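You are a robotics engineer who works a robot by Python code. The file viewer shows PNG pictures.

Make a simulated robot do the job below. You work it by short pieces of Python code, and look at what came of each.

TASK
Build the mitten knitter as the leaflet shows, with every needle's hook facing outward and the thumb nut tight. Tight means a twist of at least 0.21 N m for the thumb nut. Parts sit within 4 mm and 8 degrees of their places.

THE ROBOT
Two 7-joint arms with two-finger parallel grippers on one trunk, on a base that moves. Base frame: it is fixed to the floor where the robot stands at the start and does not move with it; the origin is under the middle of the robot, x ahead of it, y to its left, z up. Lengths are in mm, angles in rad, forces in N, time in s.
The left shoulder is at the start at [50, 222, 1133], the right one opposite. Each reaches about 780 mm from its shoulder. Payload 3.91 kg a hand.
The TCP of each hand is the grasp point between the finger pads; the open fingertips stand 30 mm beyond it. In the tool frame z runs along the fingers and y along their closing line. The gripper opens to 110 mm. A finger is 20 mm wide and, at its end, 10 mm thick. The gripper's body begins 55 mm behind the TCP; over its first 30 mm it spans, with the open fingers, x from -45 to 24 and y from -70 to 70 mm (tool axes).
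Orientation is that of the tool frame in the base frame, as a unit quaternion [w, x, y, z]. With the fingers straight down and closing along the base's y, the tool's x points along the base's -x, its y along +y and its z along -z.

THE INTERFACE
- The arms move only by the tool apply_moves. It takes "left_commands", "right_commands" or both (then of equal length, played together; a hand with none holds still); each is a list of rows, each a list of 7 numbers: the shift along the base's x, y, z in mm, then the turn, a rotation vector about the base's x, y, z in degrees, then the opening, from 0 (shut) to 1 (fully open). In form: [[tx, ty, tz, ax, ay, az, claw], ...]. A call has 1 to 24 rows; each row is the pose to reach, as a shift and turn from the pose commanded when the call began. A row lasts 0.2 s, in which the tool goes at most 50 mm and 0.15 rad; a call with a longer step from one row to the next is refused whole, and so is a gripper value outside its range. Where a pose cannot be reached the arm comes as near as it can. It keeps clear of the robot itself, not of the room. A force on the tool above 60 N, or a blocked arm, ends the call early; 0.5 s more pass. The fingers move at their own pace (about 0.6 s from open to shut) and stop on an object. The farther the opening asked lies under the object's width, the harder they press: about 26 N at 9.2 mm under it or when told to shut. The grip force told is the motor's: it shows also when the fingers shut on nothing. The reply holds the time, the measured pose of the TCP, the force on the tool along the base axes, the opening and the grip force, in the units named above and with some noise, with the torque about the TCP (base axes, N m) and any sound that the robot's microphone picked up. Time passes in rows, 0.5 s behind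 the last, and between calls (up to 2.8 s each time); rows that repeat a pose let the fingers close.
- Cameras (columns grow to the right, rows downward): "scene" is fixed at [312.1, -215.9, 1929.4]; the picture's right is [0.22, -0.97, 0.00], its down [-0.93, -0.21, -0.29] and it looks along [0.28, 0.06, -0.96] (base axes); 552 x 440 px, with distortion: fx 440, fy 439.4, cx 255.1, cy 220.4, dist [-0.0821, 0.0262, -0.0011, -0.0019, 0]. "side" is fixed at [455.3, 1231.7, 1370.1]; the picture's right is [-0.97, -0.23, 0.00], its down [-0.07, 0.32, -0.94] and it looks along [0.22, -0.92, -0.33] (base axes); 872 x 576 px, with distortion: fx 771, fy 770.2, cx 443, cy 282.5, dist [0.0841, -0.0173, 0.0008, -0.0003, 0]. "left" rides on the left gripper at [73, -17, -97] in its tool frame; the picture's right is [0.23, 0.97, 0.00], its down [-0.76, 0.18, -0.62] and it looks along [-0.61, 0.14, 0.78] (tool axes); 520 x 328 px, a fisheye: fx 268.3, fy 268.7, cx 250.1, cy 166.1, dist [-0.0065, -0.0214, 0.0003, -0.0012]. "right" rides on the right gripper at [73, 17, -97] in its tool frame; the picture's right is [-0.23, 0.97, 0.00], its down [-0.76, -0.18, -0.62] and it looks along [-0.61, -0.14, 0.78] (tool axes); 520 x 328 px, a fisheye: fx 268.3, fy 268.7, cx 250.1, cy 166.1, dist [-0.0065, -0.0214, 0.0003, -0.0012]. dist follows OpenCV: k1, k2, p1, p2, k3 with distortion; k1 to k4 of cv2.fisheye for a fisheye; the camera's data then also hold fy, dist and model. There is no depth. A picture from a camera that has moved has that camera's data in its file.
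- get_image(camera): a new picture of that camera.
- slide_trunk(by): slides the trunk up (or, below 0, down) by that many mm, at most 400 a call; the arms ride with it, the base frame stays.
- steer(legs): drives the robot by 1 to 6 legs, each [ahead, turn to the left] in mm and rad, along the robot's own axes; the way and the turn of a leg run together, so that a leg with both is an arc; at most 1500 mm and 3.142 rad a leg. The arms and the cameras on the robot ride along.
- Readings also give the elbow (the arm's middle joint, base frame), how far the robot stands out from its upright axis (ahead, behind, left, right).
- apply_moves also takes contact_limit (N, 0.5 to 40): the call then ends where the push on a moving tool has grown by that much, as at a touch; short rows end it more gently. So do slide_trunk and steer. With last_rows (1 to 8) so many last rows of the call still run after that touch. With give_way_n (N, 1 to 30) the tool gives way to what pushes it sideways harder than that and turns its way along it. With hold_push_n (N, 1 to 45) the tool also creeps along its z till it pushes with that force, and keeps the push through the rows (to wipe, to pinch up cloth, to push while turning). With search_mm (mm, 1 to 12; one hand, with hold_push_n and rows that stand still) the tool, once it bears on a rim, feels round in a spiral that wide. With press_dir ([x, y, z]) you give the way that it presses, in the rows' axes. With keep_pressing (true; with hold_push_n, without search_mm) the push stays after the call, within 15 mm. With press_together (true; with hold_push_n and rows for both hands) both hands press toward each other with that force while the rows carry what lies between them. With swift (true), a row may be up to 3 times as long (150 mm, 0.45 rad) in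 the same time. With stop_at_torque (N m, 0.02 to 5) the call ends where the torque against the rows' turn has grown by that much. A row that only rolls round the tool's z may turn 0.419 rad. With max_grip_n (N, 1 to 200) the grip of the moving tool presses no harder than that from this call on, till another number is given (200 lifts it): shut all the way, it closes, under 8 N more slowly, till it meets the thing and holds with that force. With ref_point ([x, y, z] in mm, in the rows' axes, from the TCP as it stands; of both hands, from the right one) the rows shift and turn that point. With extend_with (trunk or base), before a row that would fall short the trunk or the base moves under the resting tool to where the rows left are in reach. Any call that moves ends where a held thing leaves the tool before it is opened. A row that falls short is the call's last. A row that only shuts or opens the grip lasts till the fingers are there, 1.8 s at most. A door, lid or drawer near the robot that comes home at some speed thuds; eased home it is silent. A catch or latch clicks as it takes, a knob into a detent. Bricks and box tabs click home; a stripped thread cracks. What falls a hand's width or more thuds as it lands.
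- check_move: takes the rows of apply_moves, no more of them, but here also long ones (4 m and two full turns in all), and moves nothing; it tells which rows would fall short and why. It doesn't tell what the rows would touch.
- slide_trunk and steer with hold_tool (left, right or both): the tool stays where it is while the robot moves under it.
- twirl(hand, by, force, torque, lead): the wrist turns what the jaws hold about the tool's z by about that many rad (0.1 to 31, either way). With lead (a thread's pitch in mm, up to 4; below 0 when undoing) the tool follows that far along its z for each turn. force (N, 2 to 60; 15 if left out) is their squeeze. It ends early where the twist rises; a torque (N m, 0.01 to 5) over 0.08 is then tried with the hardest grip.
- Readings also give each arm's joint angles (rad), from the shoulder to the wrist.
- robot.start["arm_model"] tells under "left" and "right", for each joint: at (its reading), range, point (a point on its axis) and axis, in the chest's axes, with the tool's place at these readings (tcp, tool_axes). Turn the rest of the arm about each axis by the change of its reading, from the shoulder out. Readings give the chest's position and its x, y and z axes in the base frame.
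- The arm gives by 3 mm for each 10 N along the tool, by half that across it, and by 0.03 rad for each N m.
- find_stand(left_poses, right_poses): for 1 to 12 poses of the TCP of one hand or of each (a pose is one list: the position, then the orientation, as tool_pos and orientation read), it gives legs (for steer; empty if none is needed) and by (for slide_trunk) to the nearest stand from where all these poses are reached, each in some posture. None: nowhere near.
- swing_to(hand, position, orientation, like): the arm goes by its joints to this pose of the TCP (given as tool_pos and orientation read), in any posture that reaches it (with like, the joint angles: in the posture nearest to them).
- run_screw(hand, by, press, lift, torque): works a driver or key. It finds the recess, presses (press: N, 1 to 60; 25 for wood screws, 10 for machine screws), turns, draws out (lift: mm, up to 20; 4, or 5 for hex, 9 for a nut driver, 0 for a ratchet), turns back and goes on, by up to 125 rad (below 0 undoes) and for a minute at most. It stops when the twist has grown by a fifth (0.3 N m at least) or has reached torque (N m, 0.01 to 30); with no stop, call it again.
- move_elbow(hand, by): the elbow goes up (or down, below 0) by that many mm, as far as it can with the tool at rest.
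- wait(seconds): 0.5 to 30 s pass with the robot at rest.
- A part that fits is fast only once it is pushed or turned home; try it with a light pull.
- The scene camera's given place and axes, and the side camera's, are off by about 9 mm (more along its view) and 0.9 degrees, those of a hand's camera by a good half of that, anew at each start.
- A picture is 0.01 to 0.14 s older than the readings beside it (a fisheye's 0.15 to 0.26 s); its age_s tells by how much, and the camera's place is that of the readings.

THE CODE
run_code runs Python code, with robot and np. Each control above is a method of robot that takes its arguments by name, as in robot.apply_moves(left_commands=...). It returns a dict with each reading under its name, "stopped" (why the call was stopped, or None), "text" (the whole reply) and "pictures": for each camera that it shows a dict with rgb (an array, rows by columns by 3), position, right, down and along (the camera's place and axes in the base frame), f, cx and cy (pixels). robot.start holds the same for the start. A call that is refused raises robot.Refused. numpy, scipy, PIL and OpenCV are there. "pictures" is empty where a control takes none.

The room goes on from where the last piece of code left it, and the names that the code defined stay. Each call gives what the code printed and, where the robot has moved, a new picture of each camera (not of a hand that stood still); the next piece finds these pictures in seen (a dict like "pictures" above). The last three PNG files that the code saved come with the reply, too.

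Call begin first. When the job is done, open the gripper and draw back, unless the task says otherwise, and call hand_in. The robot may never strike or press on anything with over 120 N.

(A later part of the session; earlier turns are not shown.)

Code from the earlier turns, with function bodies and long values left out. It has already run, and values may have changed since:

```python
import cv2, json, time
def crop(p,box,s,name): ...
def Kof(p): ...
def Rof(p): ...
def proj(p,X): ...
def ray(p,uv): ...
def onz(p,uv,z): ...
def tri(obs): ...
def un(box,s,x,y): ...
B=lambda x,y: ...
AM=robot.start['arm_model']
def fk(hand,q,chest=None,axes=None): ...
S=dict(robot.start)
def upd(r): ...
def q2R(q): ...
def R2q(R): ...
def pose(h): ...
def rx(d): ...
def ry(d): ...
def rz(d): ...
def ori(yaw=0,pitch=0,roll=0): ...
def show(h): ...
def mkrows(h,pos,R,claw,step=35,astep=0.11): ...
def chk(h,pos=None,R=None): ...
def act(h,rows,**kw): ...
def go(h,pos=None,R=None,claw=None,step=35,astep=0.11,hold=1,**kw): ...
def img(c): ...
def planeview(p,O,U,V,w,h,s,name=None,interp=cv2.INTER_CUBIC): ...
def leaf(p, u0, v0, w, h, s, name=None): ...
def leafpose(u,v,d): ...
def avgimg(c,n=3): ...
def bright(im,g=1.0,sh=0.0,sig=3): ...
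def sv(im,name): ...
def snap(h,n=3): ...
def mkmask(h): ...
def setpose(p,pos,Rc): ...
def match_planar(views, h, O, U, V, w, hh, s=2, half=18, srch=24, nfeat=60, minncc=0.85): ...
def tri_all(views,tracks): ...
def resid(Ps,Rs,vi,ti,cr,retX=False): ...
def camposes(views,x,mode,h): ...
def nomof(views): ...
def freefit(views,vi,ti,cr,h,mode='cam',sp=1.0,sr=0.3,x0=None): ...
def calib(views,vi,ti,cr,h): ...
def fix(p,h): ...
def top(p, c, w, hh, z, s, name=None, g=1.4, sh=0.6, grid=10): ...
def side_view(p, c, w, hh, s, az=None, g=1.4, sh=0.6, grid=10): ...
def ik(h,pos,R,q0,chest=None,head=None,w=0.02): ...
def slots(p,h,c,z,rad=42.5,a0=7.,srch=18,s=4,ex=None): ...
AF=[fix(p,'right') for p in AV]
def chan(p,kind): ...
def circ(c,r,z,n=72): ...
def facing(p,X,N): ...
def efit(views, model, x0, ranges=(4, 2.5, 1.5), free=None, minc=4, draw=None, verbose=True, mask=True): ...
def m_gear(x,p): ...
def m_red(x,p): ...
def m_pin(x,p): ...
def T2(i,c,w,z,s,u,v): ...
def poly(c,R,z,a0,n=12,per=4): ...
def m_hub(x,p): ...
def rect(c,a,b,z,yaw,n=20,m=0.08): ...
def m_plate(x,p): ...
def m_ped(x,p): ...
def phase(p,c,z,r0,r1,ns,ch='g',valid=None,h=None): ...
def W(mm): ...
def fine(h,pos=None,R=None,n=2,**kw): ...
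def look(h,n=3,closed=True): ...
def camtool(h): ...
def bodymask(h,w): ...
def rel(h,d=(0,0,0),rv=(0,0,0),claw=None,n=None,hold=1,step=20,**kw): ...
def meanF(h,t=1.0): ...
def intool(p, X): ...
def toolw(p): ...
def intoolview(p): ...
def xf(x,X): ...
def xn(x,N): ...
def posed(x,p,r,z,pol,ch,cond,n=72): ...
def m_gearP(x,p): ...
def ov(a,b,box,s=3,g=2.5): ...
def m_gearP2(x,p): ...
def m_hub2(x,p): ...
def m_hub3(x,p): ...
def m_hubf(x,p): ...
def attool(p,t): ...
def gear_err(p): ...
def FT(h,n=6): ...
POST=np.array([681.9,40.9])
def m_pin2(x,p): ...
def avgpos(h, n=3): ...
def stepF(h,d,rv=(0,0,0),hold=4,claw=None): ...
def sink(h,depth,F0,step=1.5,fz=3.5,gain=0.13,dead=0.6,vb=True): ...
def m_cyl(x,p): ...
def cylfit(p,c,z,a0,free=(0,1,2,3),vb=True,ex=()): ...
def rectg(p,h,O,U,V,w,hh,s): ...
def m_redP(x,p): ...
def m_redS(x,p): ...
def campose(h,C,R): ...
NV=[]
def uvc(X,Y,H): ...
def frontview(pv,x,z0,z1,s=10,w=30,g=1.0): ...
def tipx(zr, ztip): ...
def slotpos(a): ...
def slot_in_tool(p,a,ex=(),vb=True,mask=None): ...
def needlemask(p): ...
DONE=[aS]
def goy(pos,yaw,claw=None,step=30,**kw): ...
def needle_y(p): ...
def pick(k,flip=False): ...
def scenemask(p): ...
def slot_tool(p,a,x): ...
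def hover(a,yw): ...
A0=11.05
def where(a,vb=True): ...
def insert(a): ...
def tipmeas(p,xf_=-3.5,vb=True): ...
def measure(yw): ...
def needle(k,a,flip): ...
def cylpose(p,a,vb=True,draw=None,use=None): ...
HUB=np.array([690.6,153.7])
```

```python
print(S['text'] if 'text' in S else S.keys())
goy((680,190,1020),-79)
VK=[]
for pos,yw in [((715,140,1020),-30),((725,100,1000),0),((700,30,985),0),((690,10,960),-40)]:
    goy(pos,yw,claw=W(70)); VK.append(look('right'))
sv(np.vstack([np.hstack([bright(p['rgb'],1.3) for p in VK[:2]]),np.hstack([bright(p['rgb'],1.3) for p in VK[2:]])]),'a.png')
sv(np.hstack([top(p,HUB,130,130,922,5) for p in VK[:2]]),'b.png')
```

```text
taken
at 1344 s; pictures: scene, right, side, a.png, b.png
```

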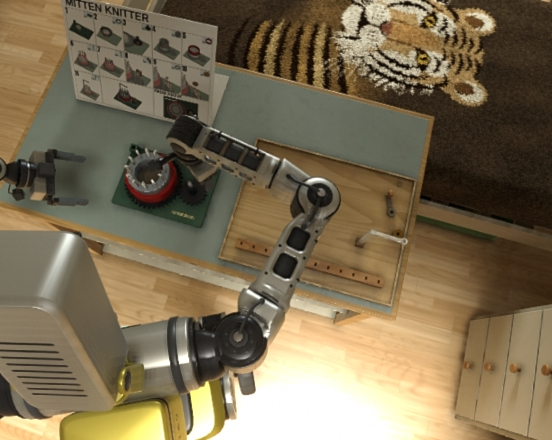

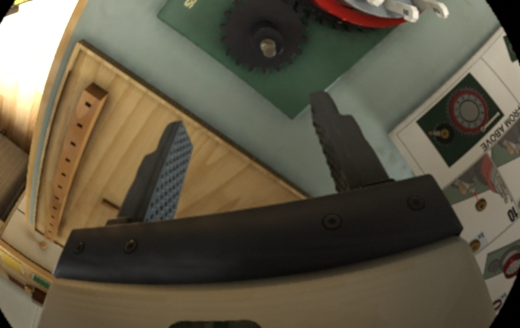

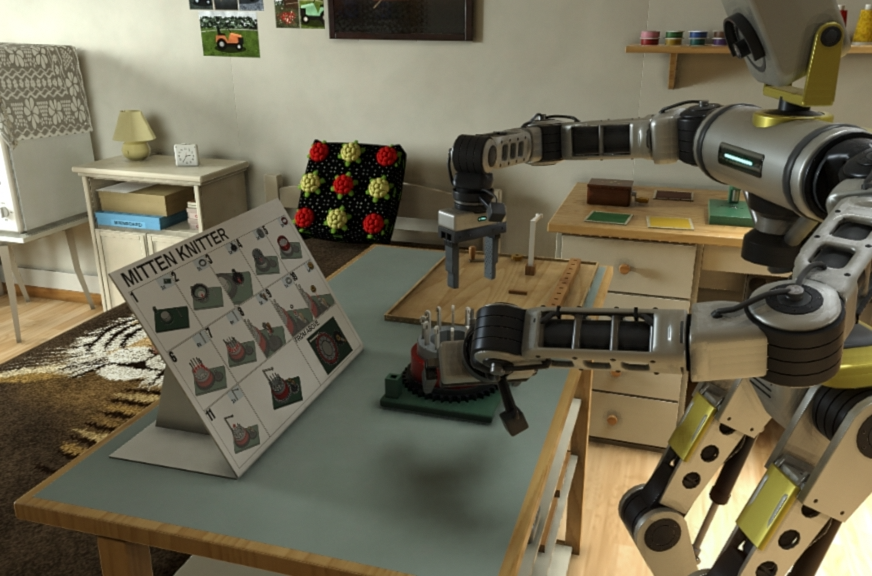

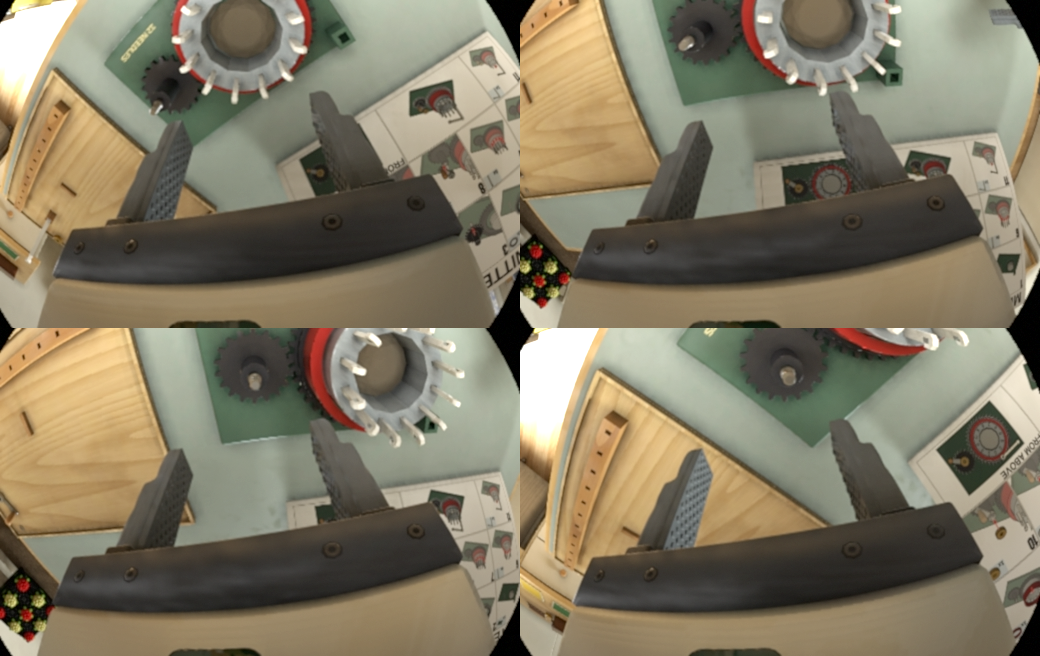

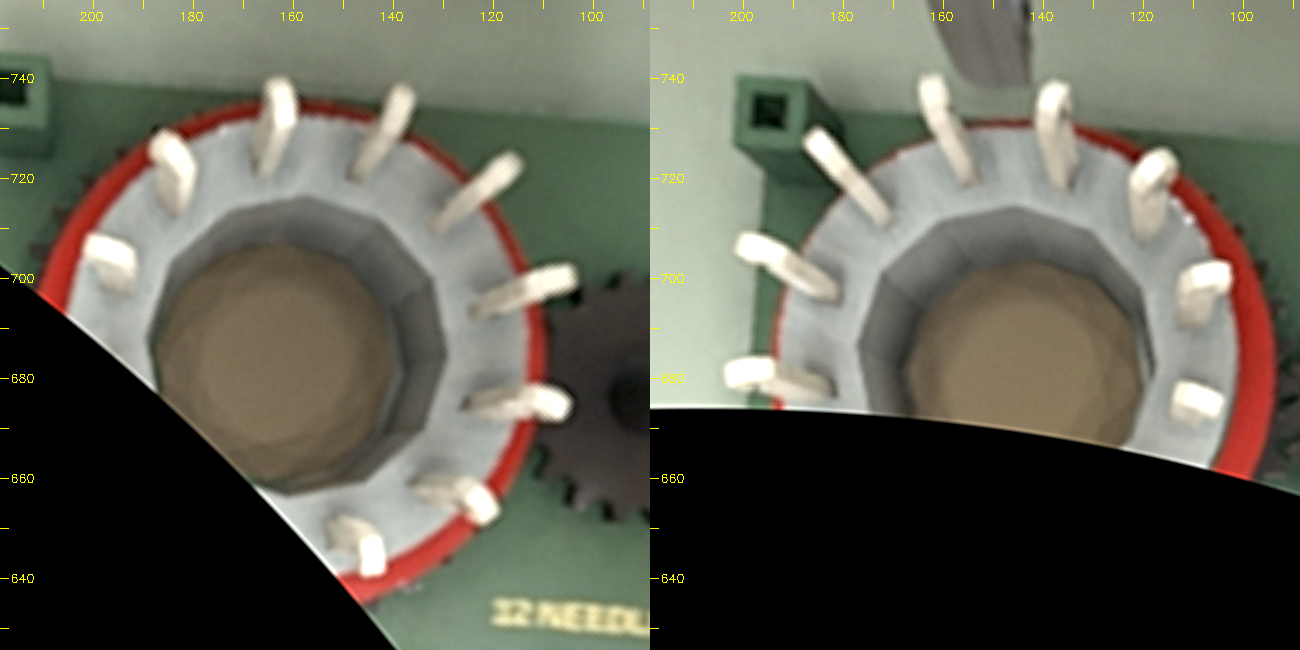

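```python
sv(np.hstack([top(VK[3],POST[:2],50,50,868,10,g=2),top(VK[2],POST[:2],50,50,868,10,g=2)]),'b.png')
goy((690,-30,1000),-20,claw=W(110))
VT=[]
for pos,yw in [((700,-400,1000),0),((740,-450,990),0),((760,-470,985),-30),((720,-480,990),30)]:
    try:
        goy(pos,yw); VT.append(look('right'))
    except RuntimeError as e: print(pos,e)
while len(VT)%2: VT.append(VT[-1])
sv(np.vstack([np.hstack([bright(p['rgb'],1.2) for p in VT[i:i+2]]) for i in range(0,len(VT),2)]),'a.png')
show('right')
```

```text
right t 1355.3 p [ 720.2 -479.9  990.3] ypr [30.13  0.22 -0.06] F [0.7, -0.9, -0.5] T [-0.01, 0.01, 0.01] w 109.9 g 0.1 stop None
   q [1.199, 1.663, -1.187, 1.265, 1.599, -1.588, -0.518] elb [431.2, -460.8, 1173.1] base [188.4, -4.0, 0.396] chest [189.7, 0.9, 1163.2]
at 1355 s; pictures: scene, right, side, b.png, a.png
```

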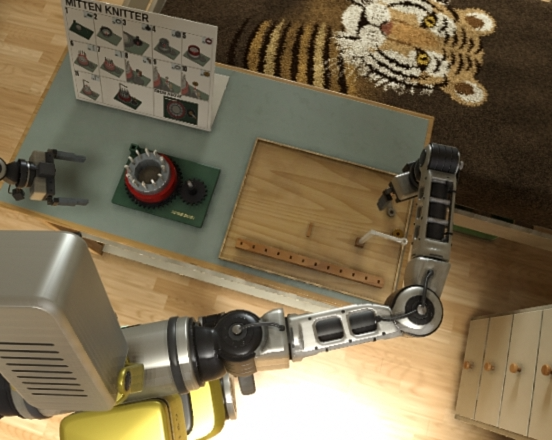

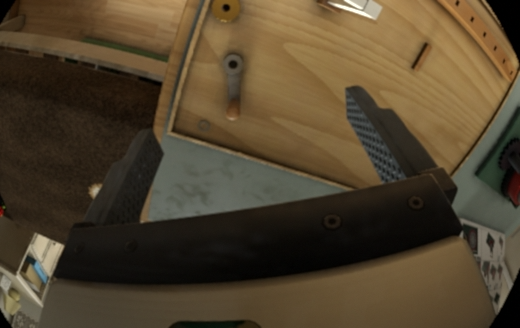

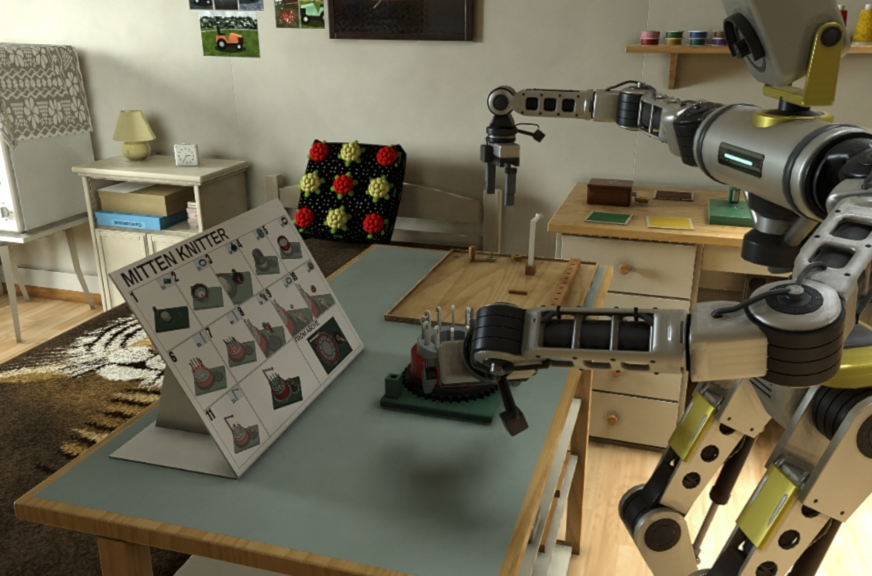

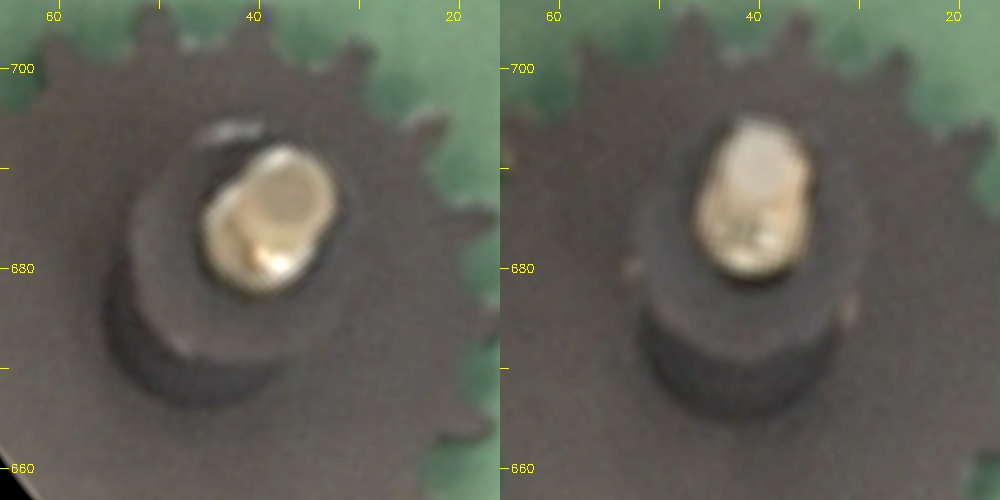

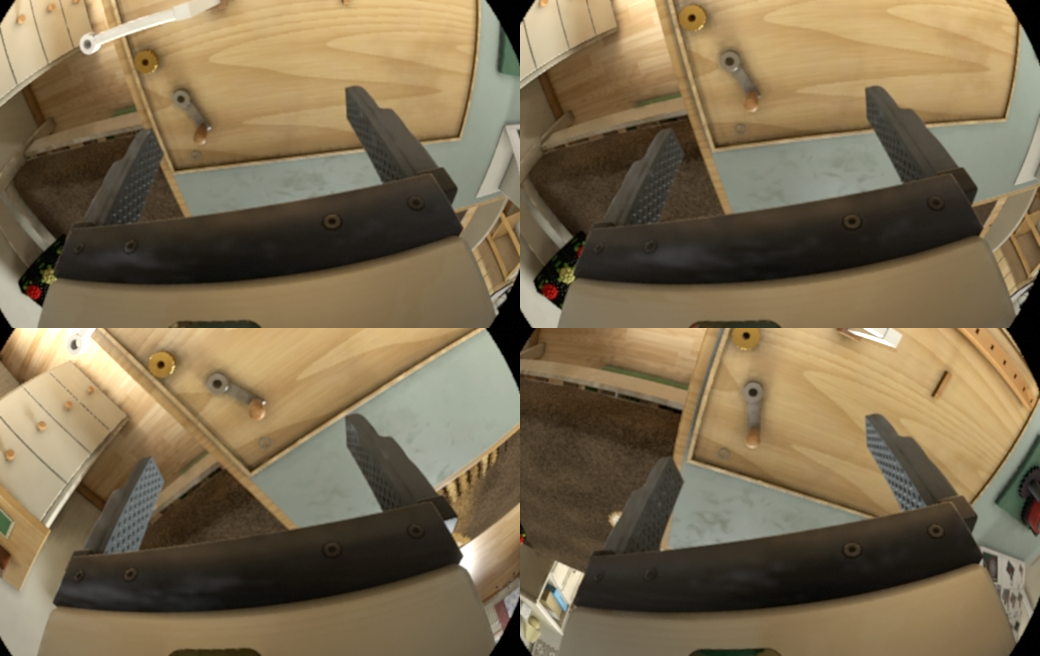

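```python
sv(np.vstack([np.hstack([top(p,(750,-495),90,190,812,4.5) for p in VT])]),'a.png')
sv(np.vstack([side_view(p,(740,-490,850),260,180,4,grid=10) for p in NV[3:5]]),'b.png')
r=upd(robot.wait(seconds=0.5)); print(r['text'])
```

```text
time_s: 1355.8
left_tool_pos: [623.5, 324.0, 909.8]
left_orientation: [0.351, 0.506, 0.752, -0.235]
left_wrist_force: [-0.3, 0.1, 0.6]
left_mean force: [0.16, -0.32, -0.14]
left_torque: [-0.01, -0.01, 0.0]
left_gripper_width: 110.1
left_gripper_force: 0.1
left_joint angles: [1.152, 0.709, -1.307, 1.25, 2.121, -1.114, -1.321]
left_elbow: [282.3, 473.3, 1071.7]
right_tool_pos: [720.3, -479.9, 990.3]
right_orientation: [0.003, -0.26, 0.966, 0.0]
right_wrist_force: [0.6, -0.2, 0.3]
right_mean force: [-0.59, -0.25, 0.23]
right_torque: [0.0, 0.01, -0.01]
right_gripper_width: 109.9
right_gripper_force: 0.1
right_joint angles: [1.199, 1.663, -1.187, 1.265, 1.599, -1.588, -0.518]
right_elbow: [431.2, -460.8, 1173.1]
trunk travel left (down, up): [-405.0, 77.0]
robot x, y, heading: [188.4, -4.0, 0.396]
stands out: [597.0, 293.0, 469.0, 719.0]
chest position: [189.7, 0.9, 1163.2]
chest axes: [[0.9218, 0.3877, 0.0], [-0.3877, 0.9218, 0.0], [0.0, 0.0, 1.0]]
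at 1356 s; pictures: scene, side, a.png, b.png
```

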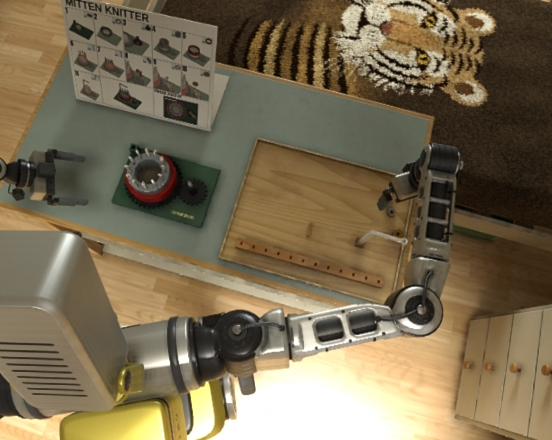

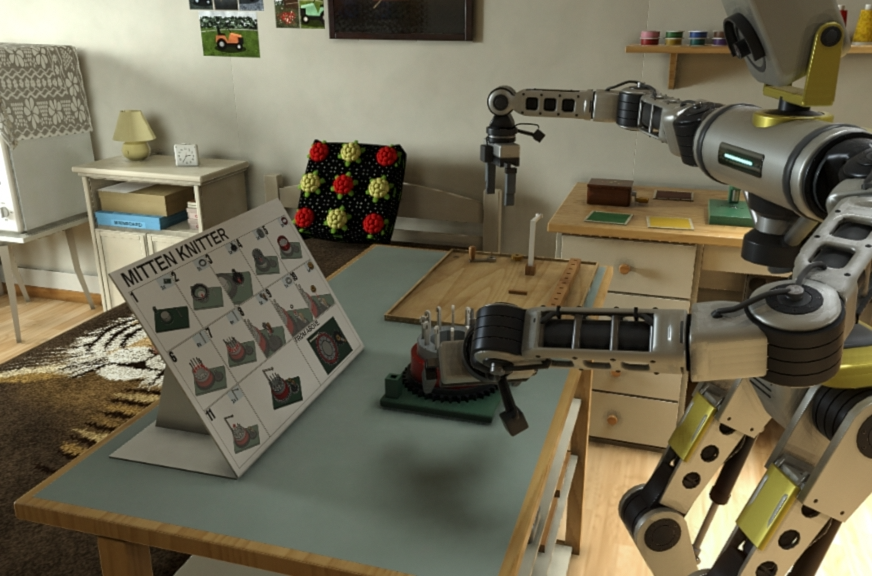

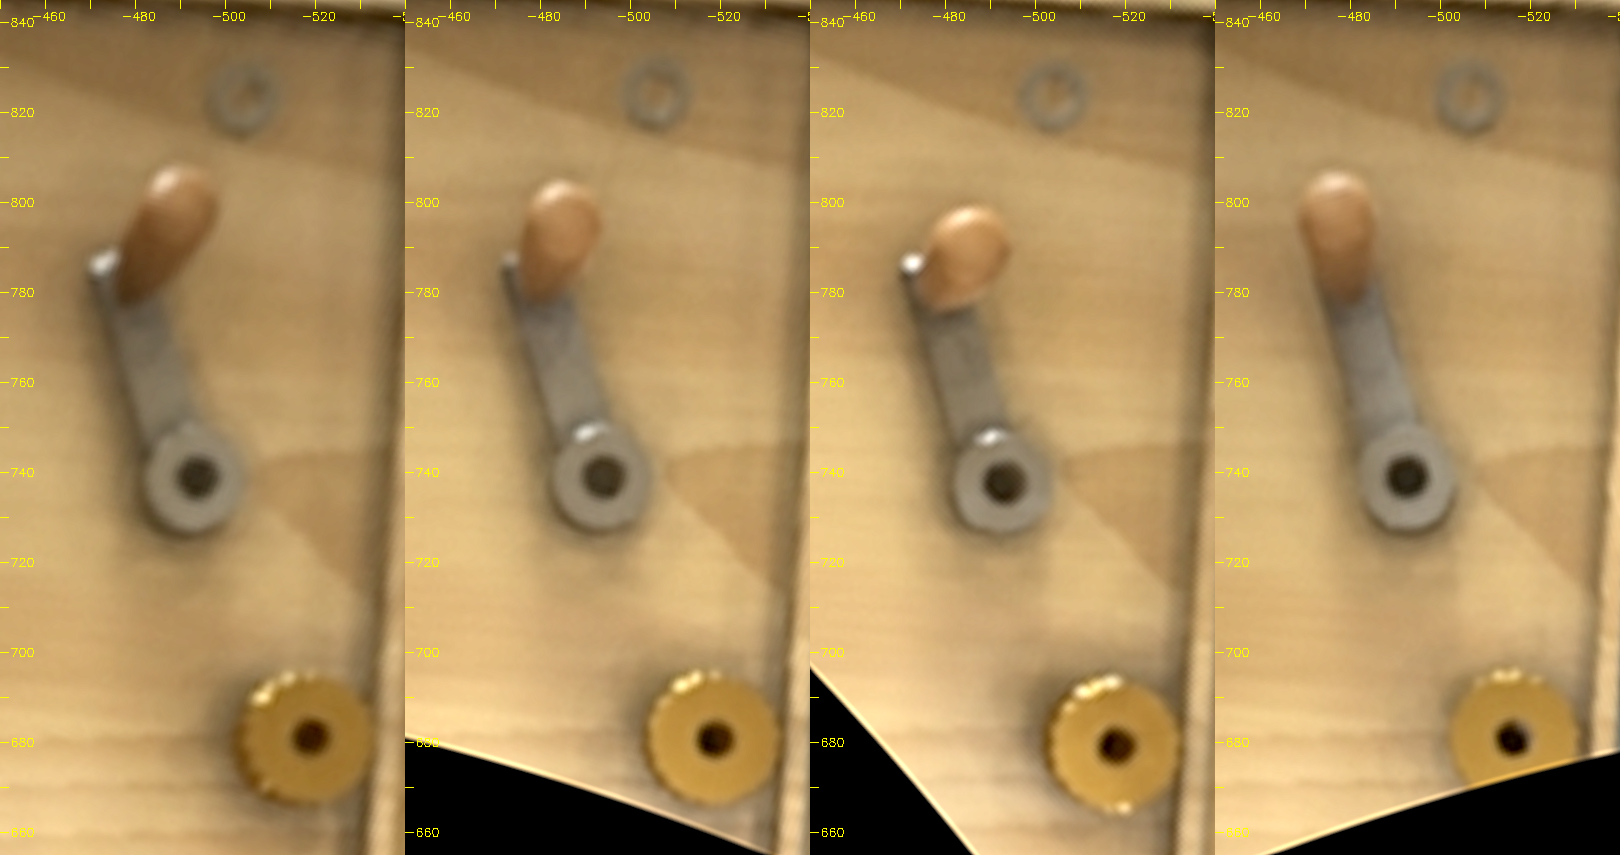

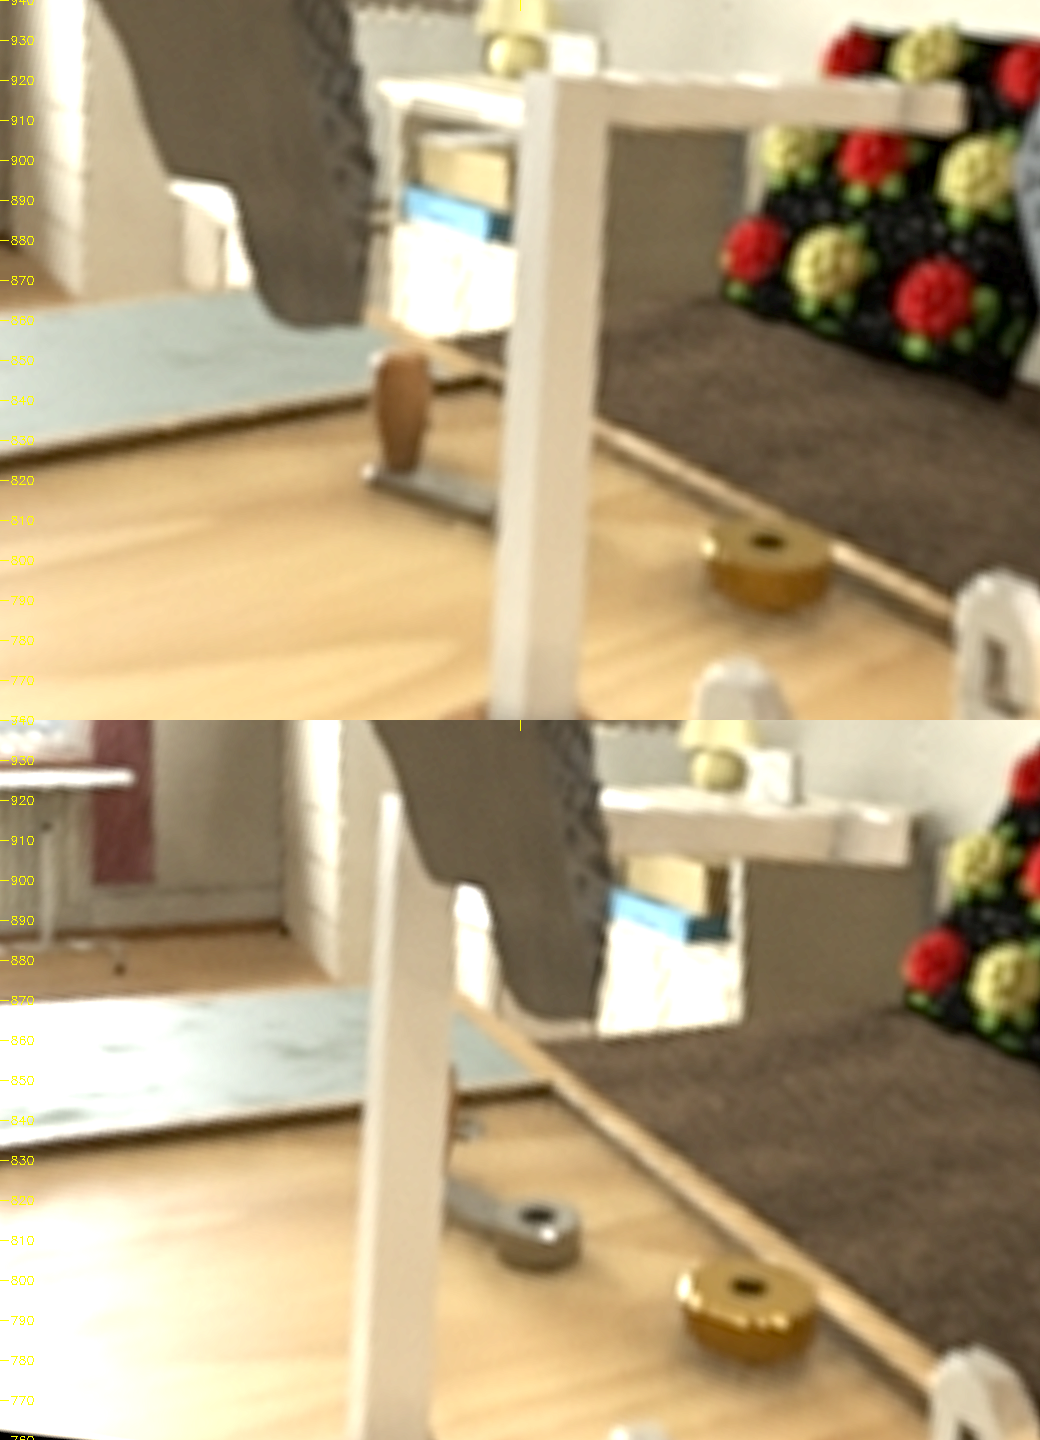

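```python
print(AM['right']['range'])
def m_hubc(x,p):
    X,N=circ(x[:2],x[3],x[2]); X2,N2=circ(x[:2],x[4],x[2])
    return [(X,N,1,'rb',facing(p,X,N)<0.0),(X2,N2,1,'g',np.ones(len(X2),bool))]
xc=efit(VT+[AF[3]],m_hubc,[738.5,-492,816,11,5],draw='b.png')
def m_nut(x,p):
    X2,N2=circ(x[:2],x[3],x[2])
    return [(X2,N2,1,'r',np.ones(len(X2),bool))]
xnu=efit(VT+[AF[3]],m_nut,[680.5,-516,818,4])
goy((739,-492,990),-163,claw=W(45))
VC=[look('right')]
goy((739,-492,900),-163,step=15); VC.append(look('right'))
sv(np.hstack([bright(p['rgb'],1.2) for p in VC]),'a.png'); show('right')
```

```text
[[-1.15192, 2.96706], [-0.40143, 2.56563], [-2.56563, 2.56563], [0.03491, 2.51327], [-2.86234, 2.86234], [-2.00713, 2.00713], [-3.00197, 3.00197]]
fit [ 737.62 -492.85  815.54   11.13    4.57] n 492 med 0.27
fit [ 679.96 -516.    819.09    3.66] n 360 med 0.25
right t 1365.6 p [ 739.8 -493.2  899.2] ypr [-163.2    -0.1     0.13] F [-0.3, -0.6, -0.7] T [0.03, -0.02, 0.02] w 45.7 g 0.2 stop None
   q [0.929, 1.546, -1.185, 1.082, 1.679, -1.332, 2.766] elb [461.3, -451.5, 1154.0] base [188.4, -4.0, 0.396] chest [189.7, 0.9, 1163.2]
at 1366 s; pictures: scene, right, side, b.png, a.png
```

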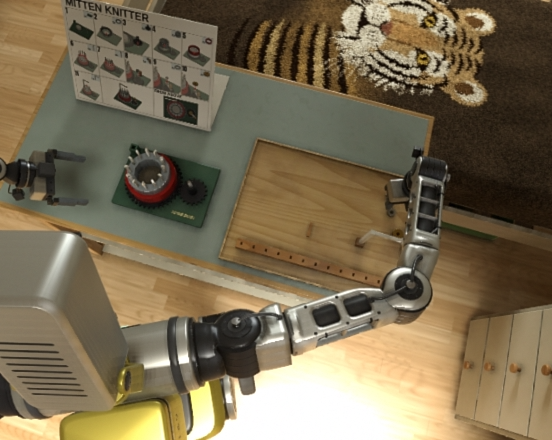

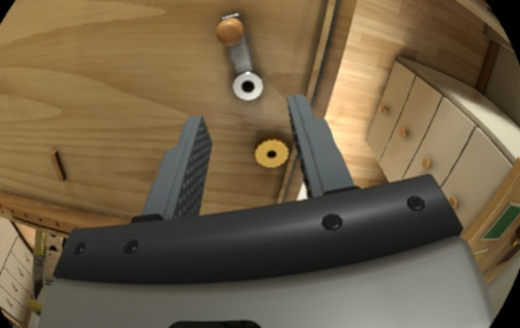

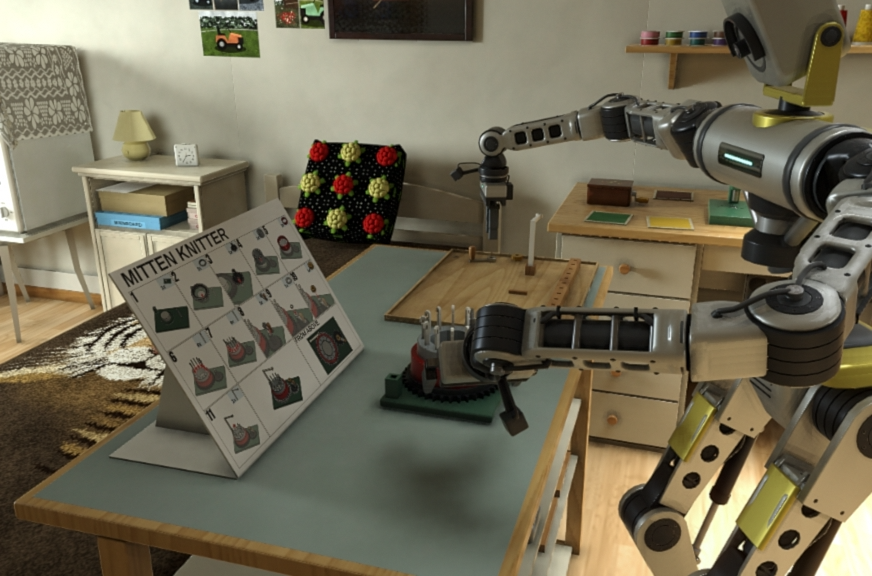

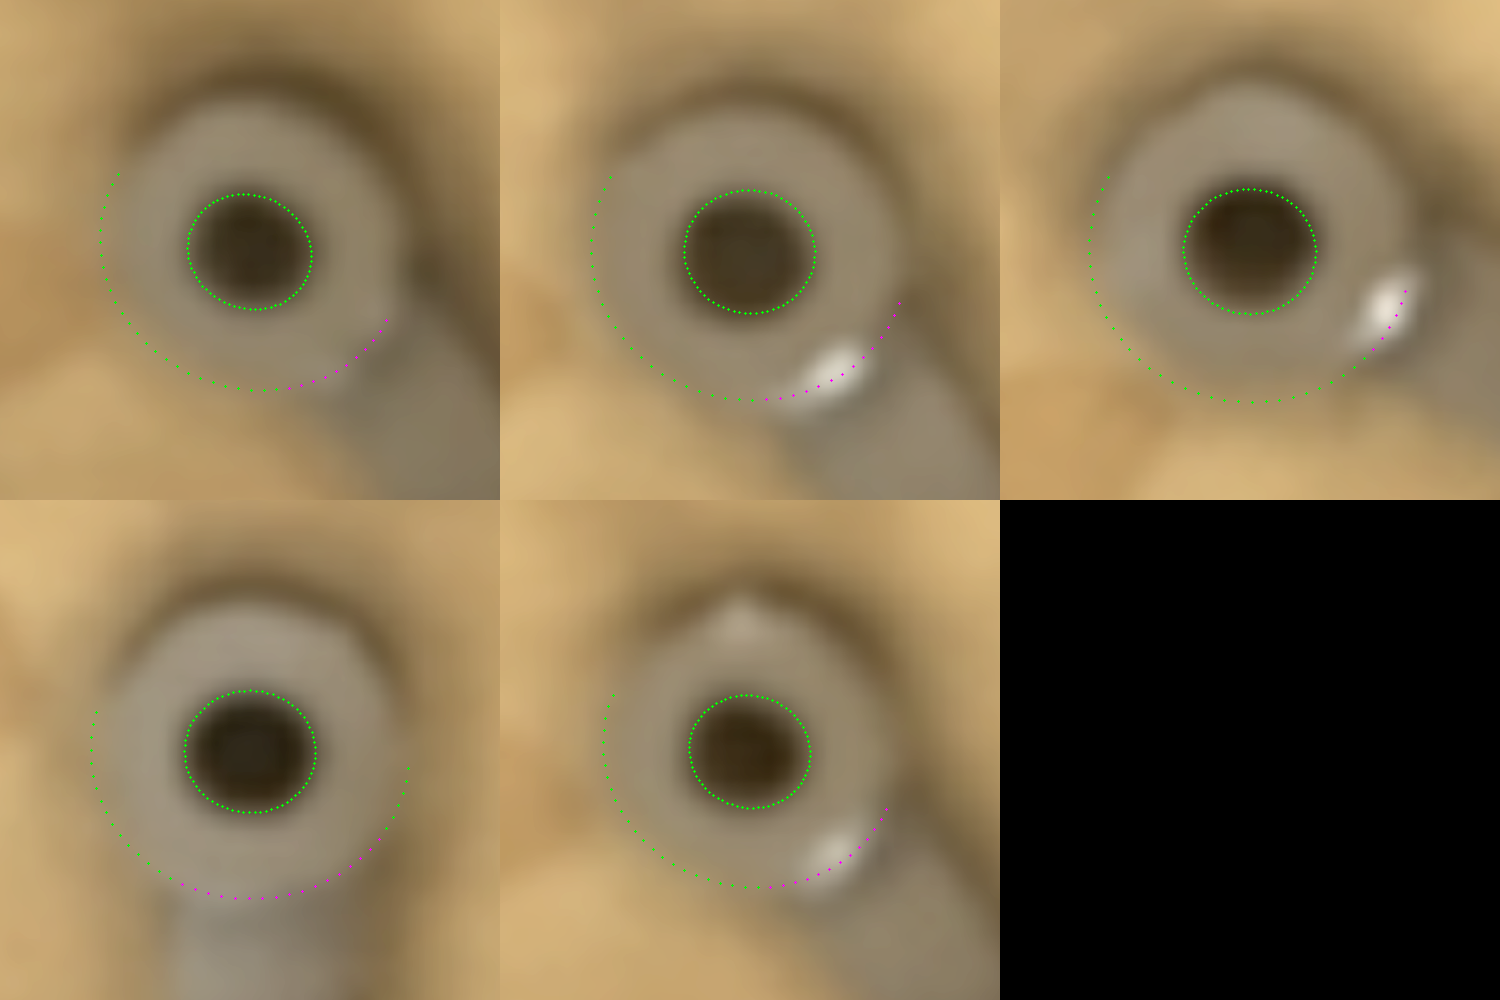

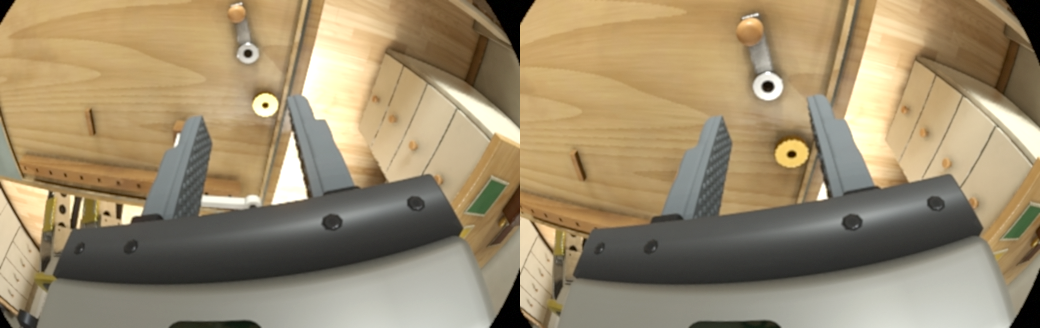

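```python
def m_hubc2(x,p):
    X,N=circ(x[:2],x[3],x[2]); X2,N2=circ(x[:2],x[4],x[2])
    return [(X,N,1,'rb',facing(p,X,N)<0.0),(X2,N2,1,'g',np.ones(len(X2),bool))]
xc=efit(VT+VC,m_hubc2,xc); xc1=efit(VC[1:],m_hubc2,xc,free=[0,1,3,4])
xnu=efit(VT+VC,m_nut,xnu)
sv(np.hstack([top(VC[1],(762,-485),60,90,815.5,10,g=1.1),top(VC[1],(680,-516),60,90,818.5,10,g=1.1)]),'a.png')
```

```text
fit [ 737.96 -492.96  814.48   11.36    4.63] n 620 med 0.26
fit [ 737.9  -493.05  814.48   11.48    4.71] n 112 med 0.13
fit [ 680.13 -516.35  817.86    3.71] n 431 med 0.25
at 1366 s; pictures: a.png
```

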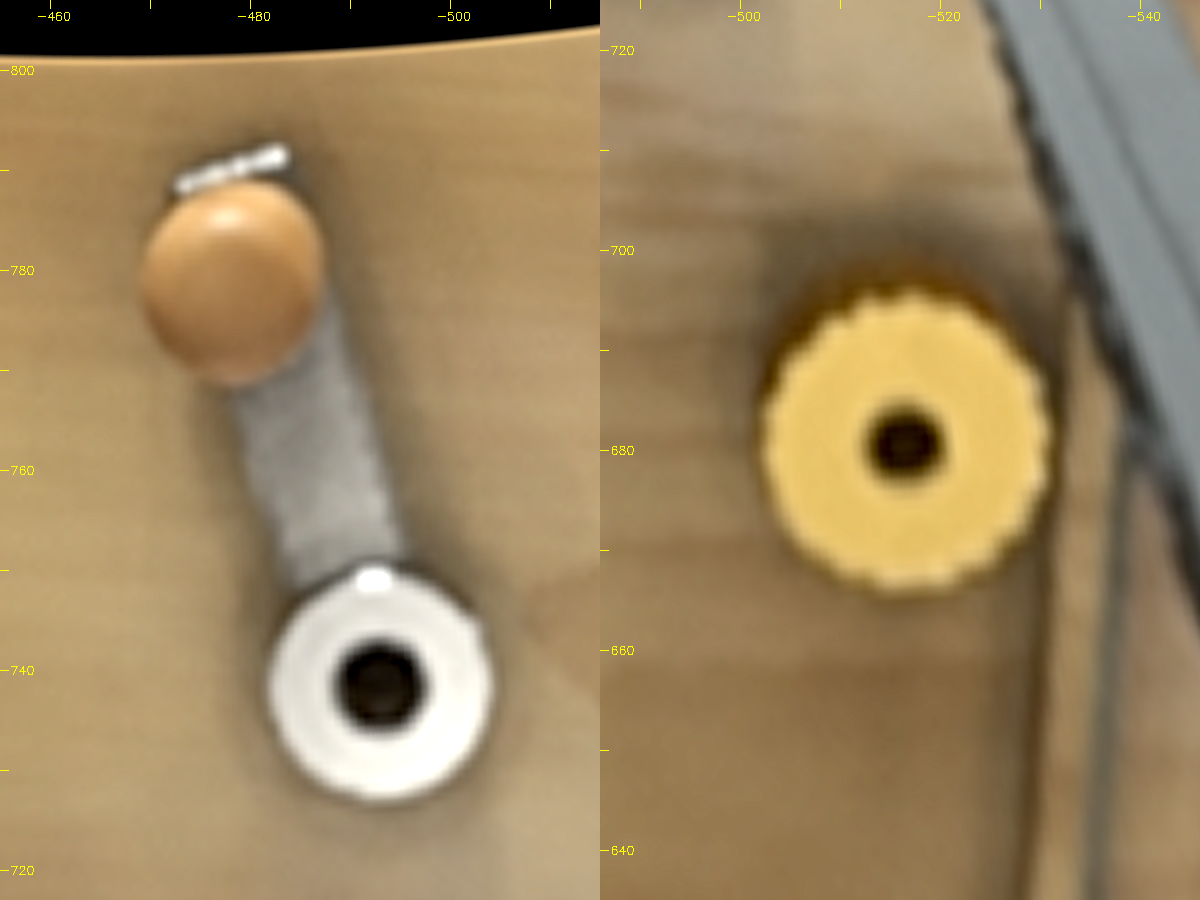

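```python
def m_arm(x,p):
    # x: az, z at hub, z at 45, halfwidth
    d=np.array([np.cos(np.radians(x[0])),np.sin(np.radians(x[0])),0]); n=np.array([-d[1],d[0],0]); t=np.linspace(13,32,12); out=[]
    for sg in(1,-1):
        X=np.r_[xc[:2],0]+t[:,None]*d+sg*x[3]*n; X[:,2]=x[1]+(x[2]-x[1])*t/45; N=np.tile(sg*n,(len(t),1))
        out.append((X,N,1,'rb',np.ones(len(t),bool)))
    return out
xa=efit(VT+VC,m_arm,[16,810,810,6],free=[0,3])
ims=[side_view(p,(762,-486,825),80,60,8,az=az) for p,az in[(NV[2],None),(NV[3],None),(NV[1],None),(NV[4],None)]]
sv(np.vstack([np.hstack(ims[:2]),np.hstack(ims[2:])]),'a.png')
```

```text
fit [ 17.07 810.   810.     7.24] n 118 med 0.43
at 1366 s; pictures: a.png
```

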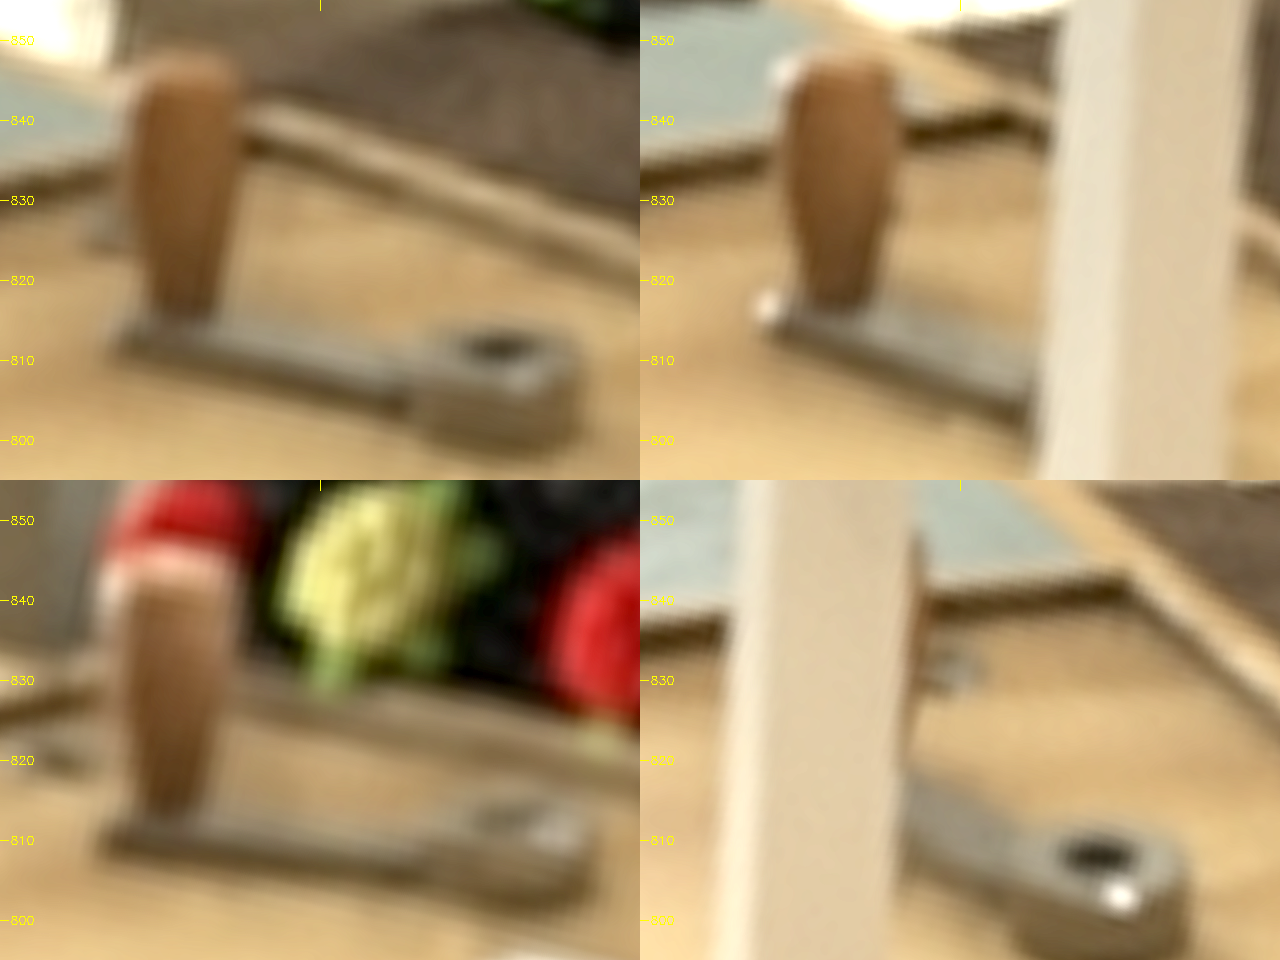

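```python
def crank_pts(x):
    # x: cx,cy,cz(top), az, tilt(down at the knob end, deg)
    return np.array(x[:3]),rz(x[3])@ry(x[4])
def m_crank(x,p):
    c,R=crank_pts(x); out=[]
    X,N=circ((0,0),x[5],0); keep=~((X[:,0]>0)&(abs(X[:,1])<8)); X=X@R.T+c; N=N@R.T; out.append((X,N,1,'rb',keep&(facing(p,X,N)<0.05)))
    X,N=circ((0,0),x[6],0); out.append((X@R.T+c,N@R.T,1,'g',np.ones(len(X),bool)))
    t=np.linspace(14,33,12)
    for sg in(1,-1):
        X=np.stack([t,0*t+sg*x[7],0*t-x[8]],1)@R.T+c; N=np.tile(R@[0,sg,0],(len(t),1)); out.append((X,N,1,'rb',facing(p,X,N)<0.08))
    X,N=circ((x[9],0),x[10],x[11]); X=X@R.T+c; N=N@R.T; out.append((X,N,1,'gr',facing(p,X,N)<0.0))
    return out
xk=efit(VT+VC,m_crank,[738,-493,814.5,17,0,11.3,4.7,6.3,1,46,7.5,28],free=[0,1,2,3,5,6,7,8,9,10,11],draw='b.png')
goy((738,-493,870),-163,claw=W(36),step=12); VC.append(look('right'))
xk1=efit(VC[-1:],m_crank,xk,free=[0,1,3],draw='a.png'); print(toolw(VC[-1])[0])
```

```text
fit [ 737.95 -492.98  814.53   17.21    0.     11.35    4.62    7.25    5.     43.71    6.86   27.04] n 912 med 0.29
fit [ 737.22 -493.55  814.53   17.07    0.     11.35    4.62    7.25    5.     43.71    6.86   27.04] n 141 med 0.21
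[ 736.4  -492.89  869.64]
at 1367 s; pictures: scene, right, side, b.png, a.png
```

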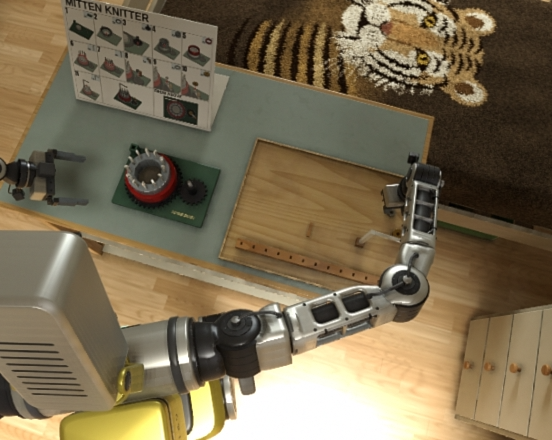

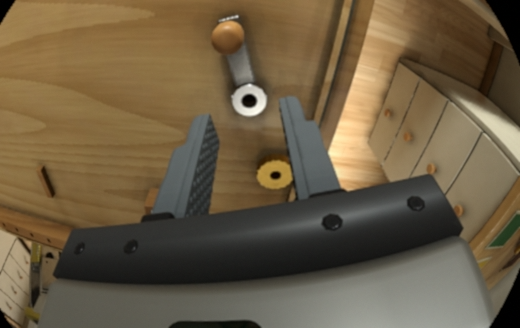

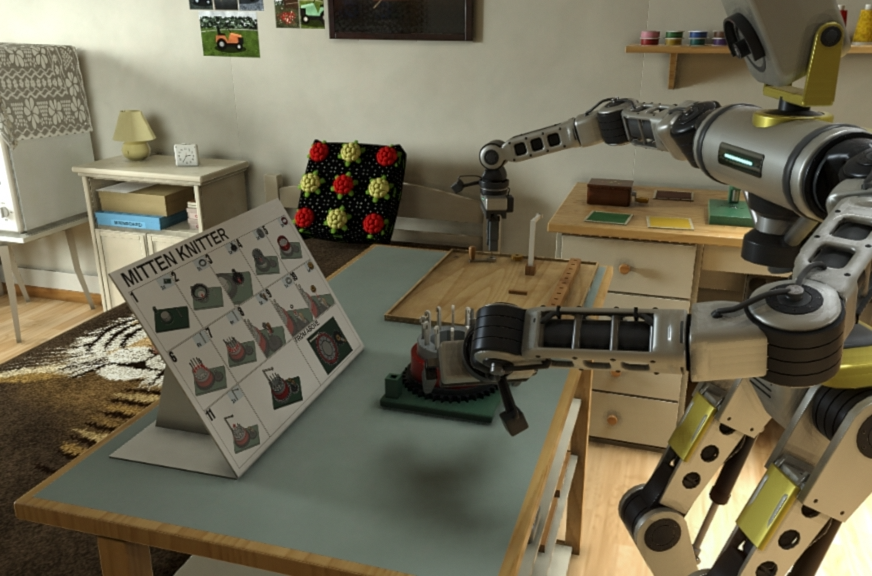

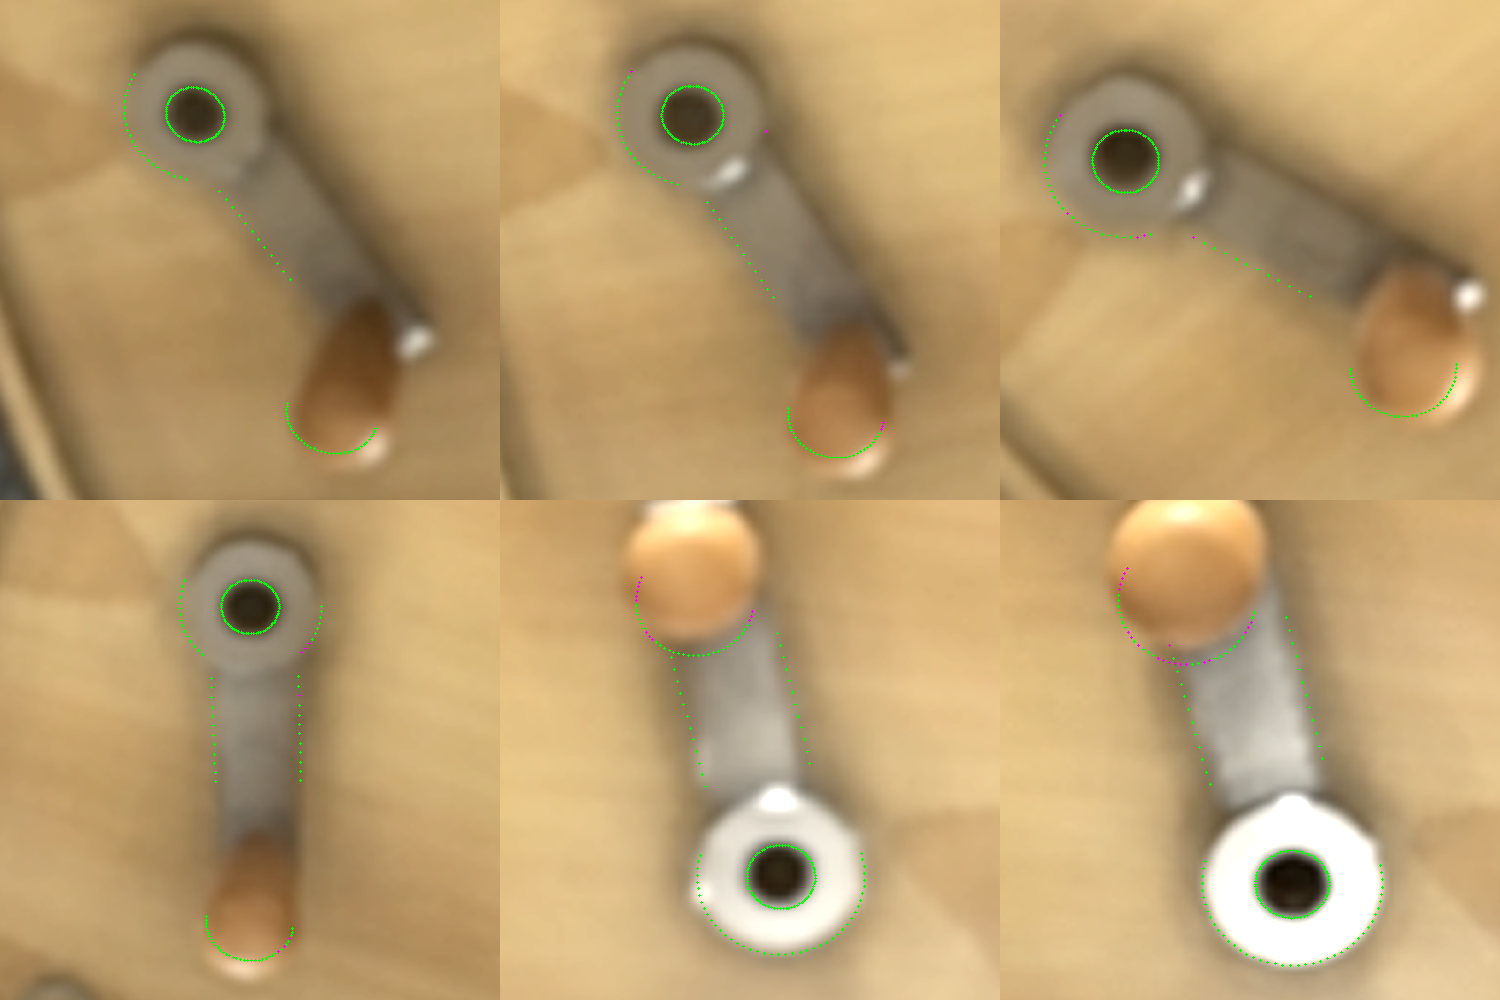

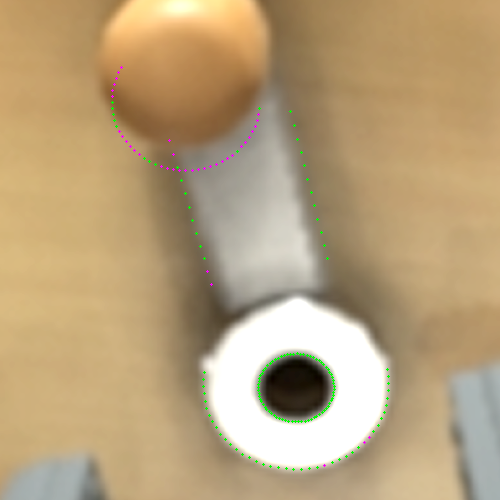

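```python
t,Rt=toolw(VC[-1]); d=np.r_[xk1[:2]-t[:2],846-t[2]]
r=rel('right',d,step=8,contact_limit=3)
p=look('right'); x_=efit([p],m_crank,xk1,free=[0,1,3]); t,Rt=toolw(p); print(t,x_[:2]-t[:2])
F0,T0=FT('right',2)
r=rel('right',np.r_[x_[:2]-t[:2],837.4-t[2]],step=3,contact_limit=3)
p=look('right'); x_=efit([p],m_crank,xk1,free=[0,1,3]); t,Rt=toolw(p); print(t,x_[:2]-t[:2],meanF('right')-F0)
sv(bright(cv2.resize(p['rgb'][0:200,150:370],None,fx=4,fy=4,interpolation=cv2.INTER_CUBIC),1.1),'a.png')
```

```text
fit [ 737.5  -492.13  814.53   15.76    0.     11.35    4.62    7.25    5.     43.71    6.86   27.04] n 133 med 0.29
[ 736.78 -492.18  846.26] [0.72 0.06]
fit [ 737.07 -492.92  814.53   16.7     0.     11.35    4.62    7.25    5.     43.71    6.86   27.04] n 121 med 0.39
[ 738.36 -492.58  838.13] [-1.28 -0.34] [ 0.17  0.11 -0.19]
at 1372 s; pictures: scene, right, side, a.png
```

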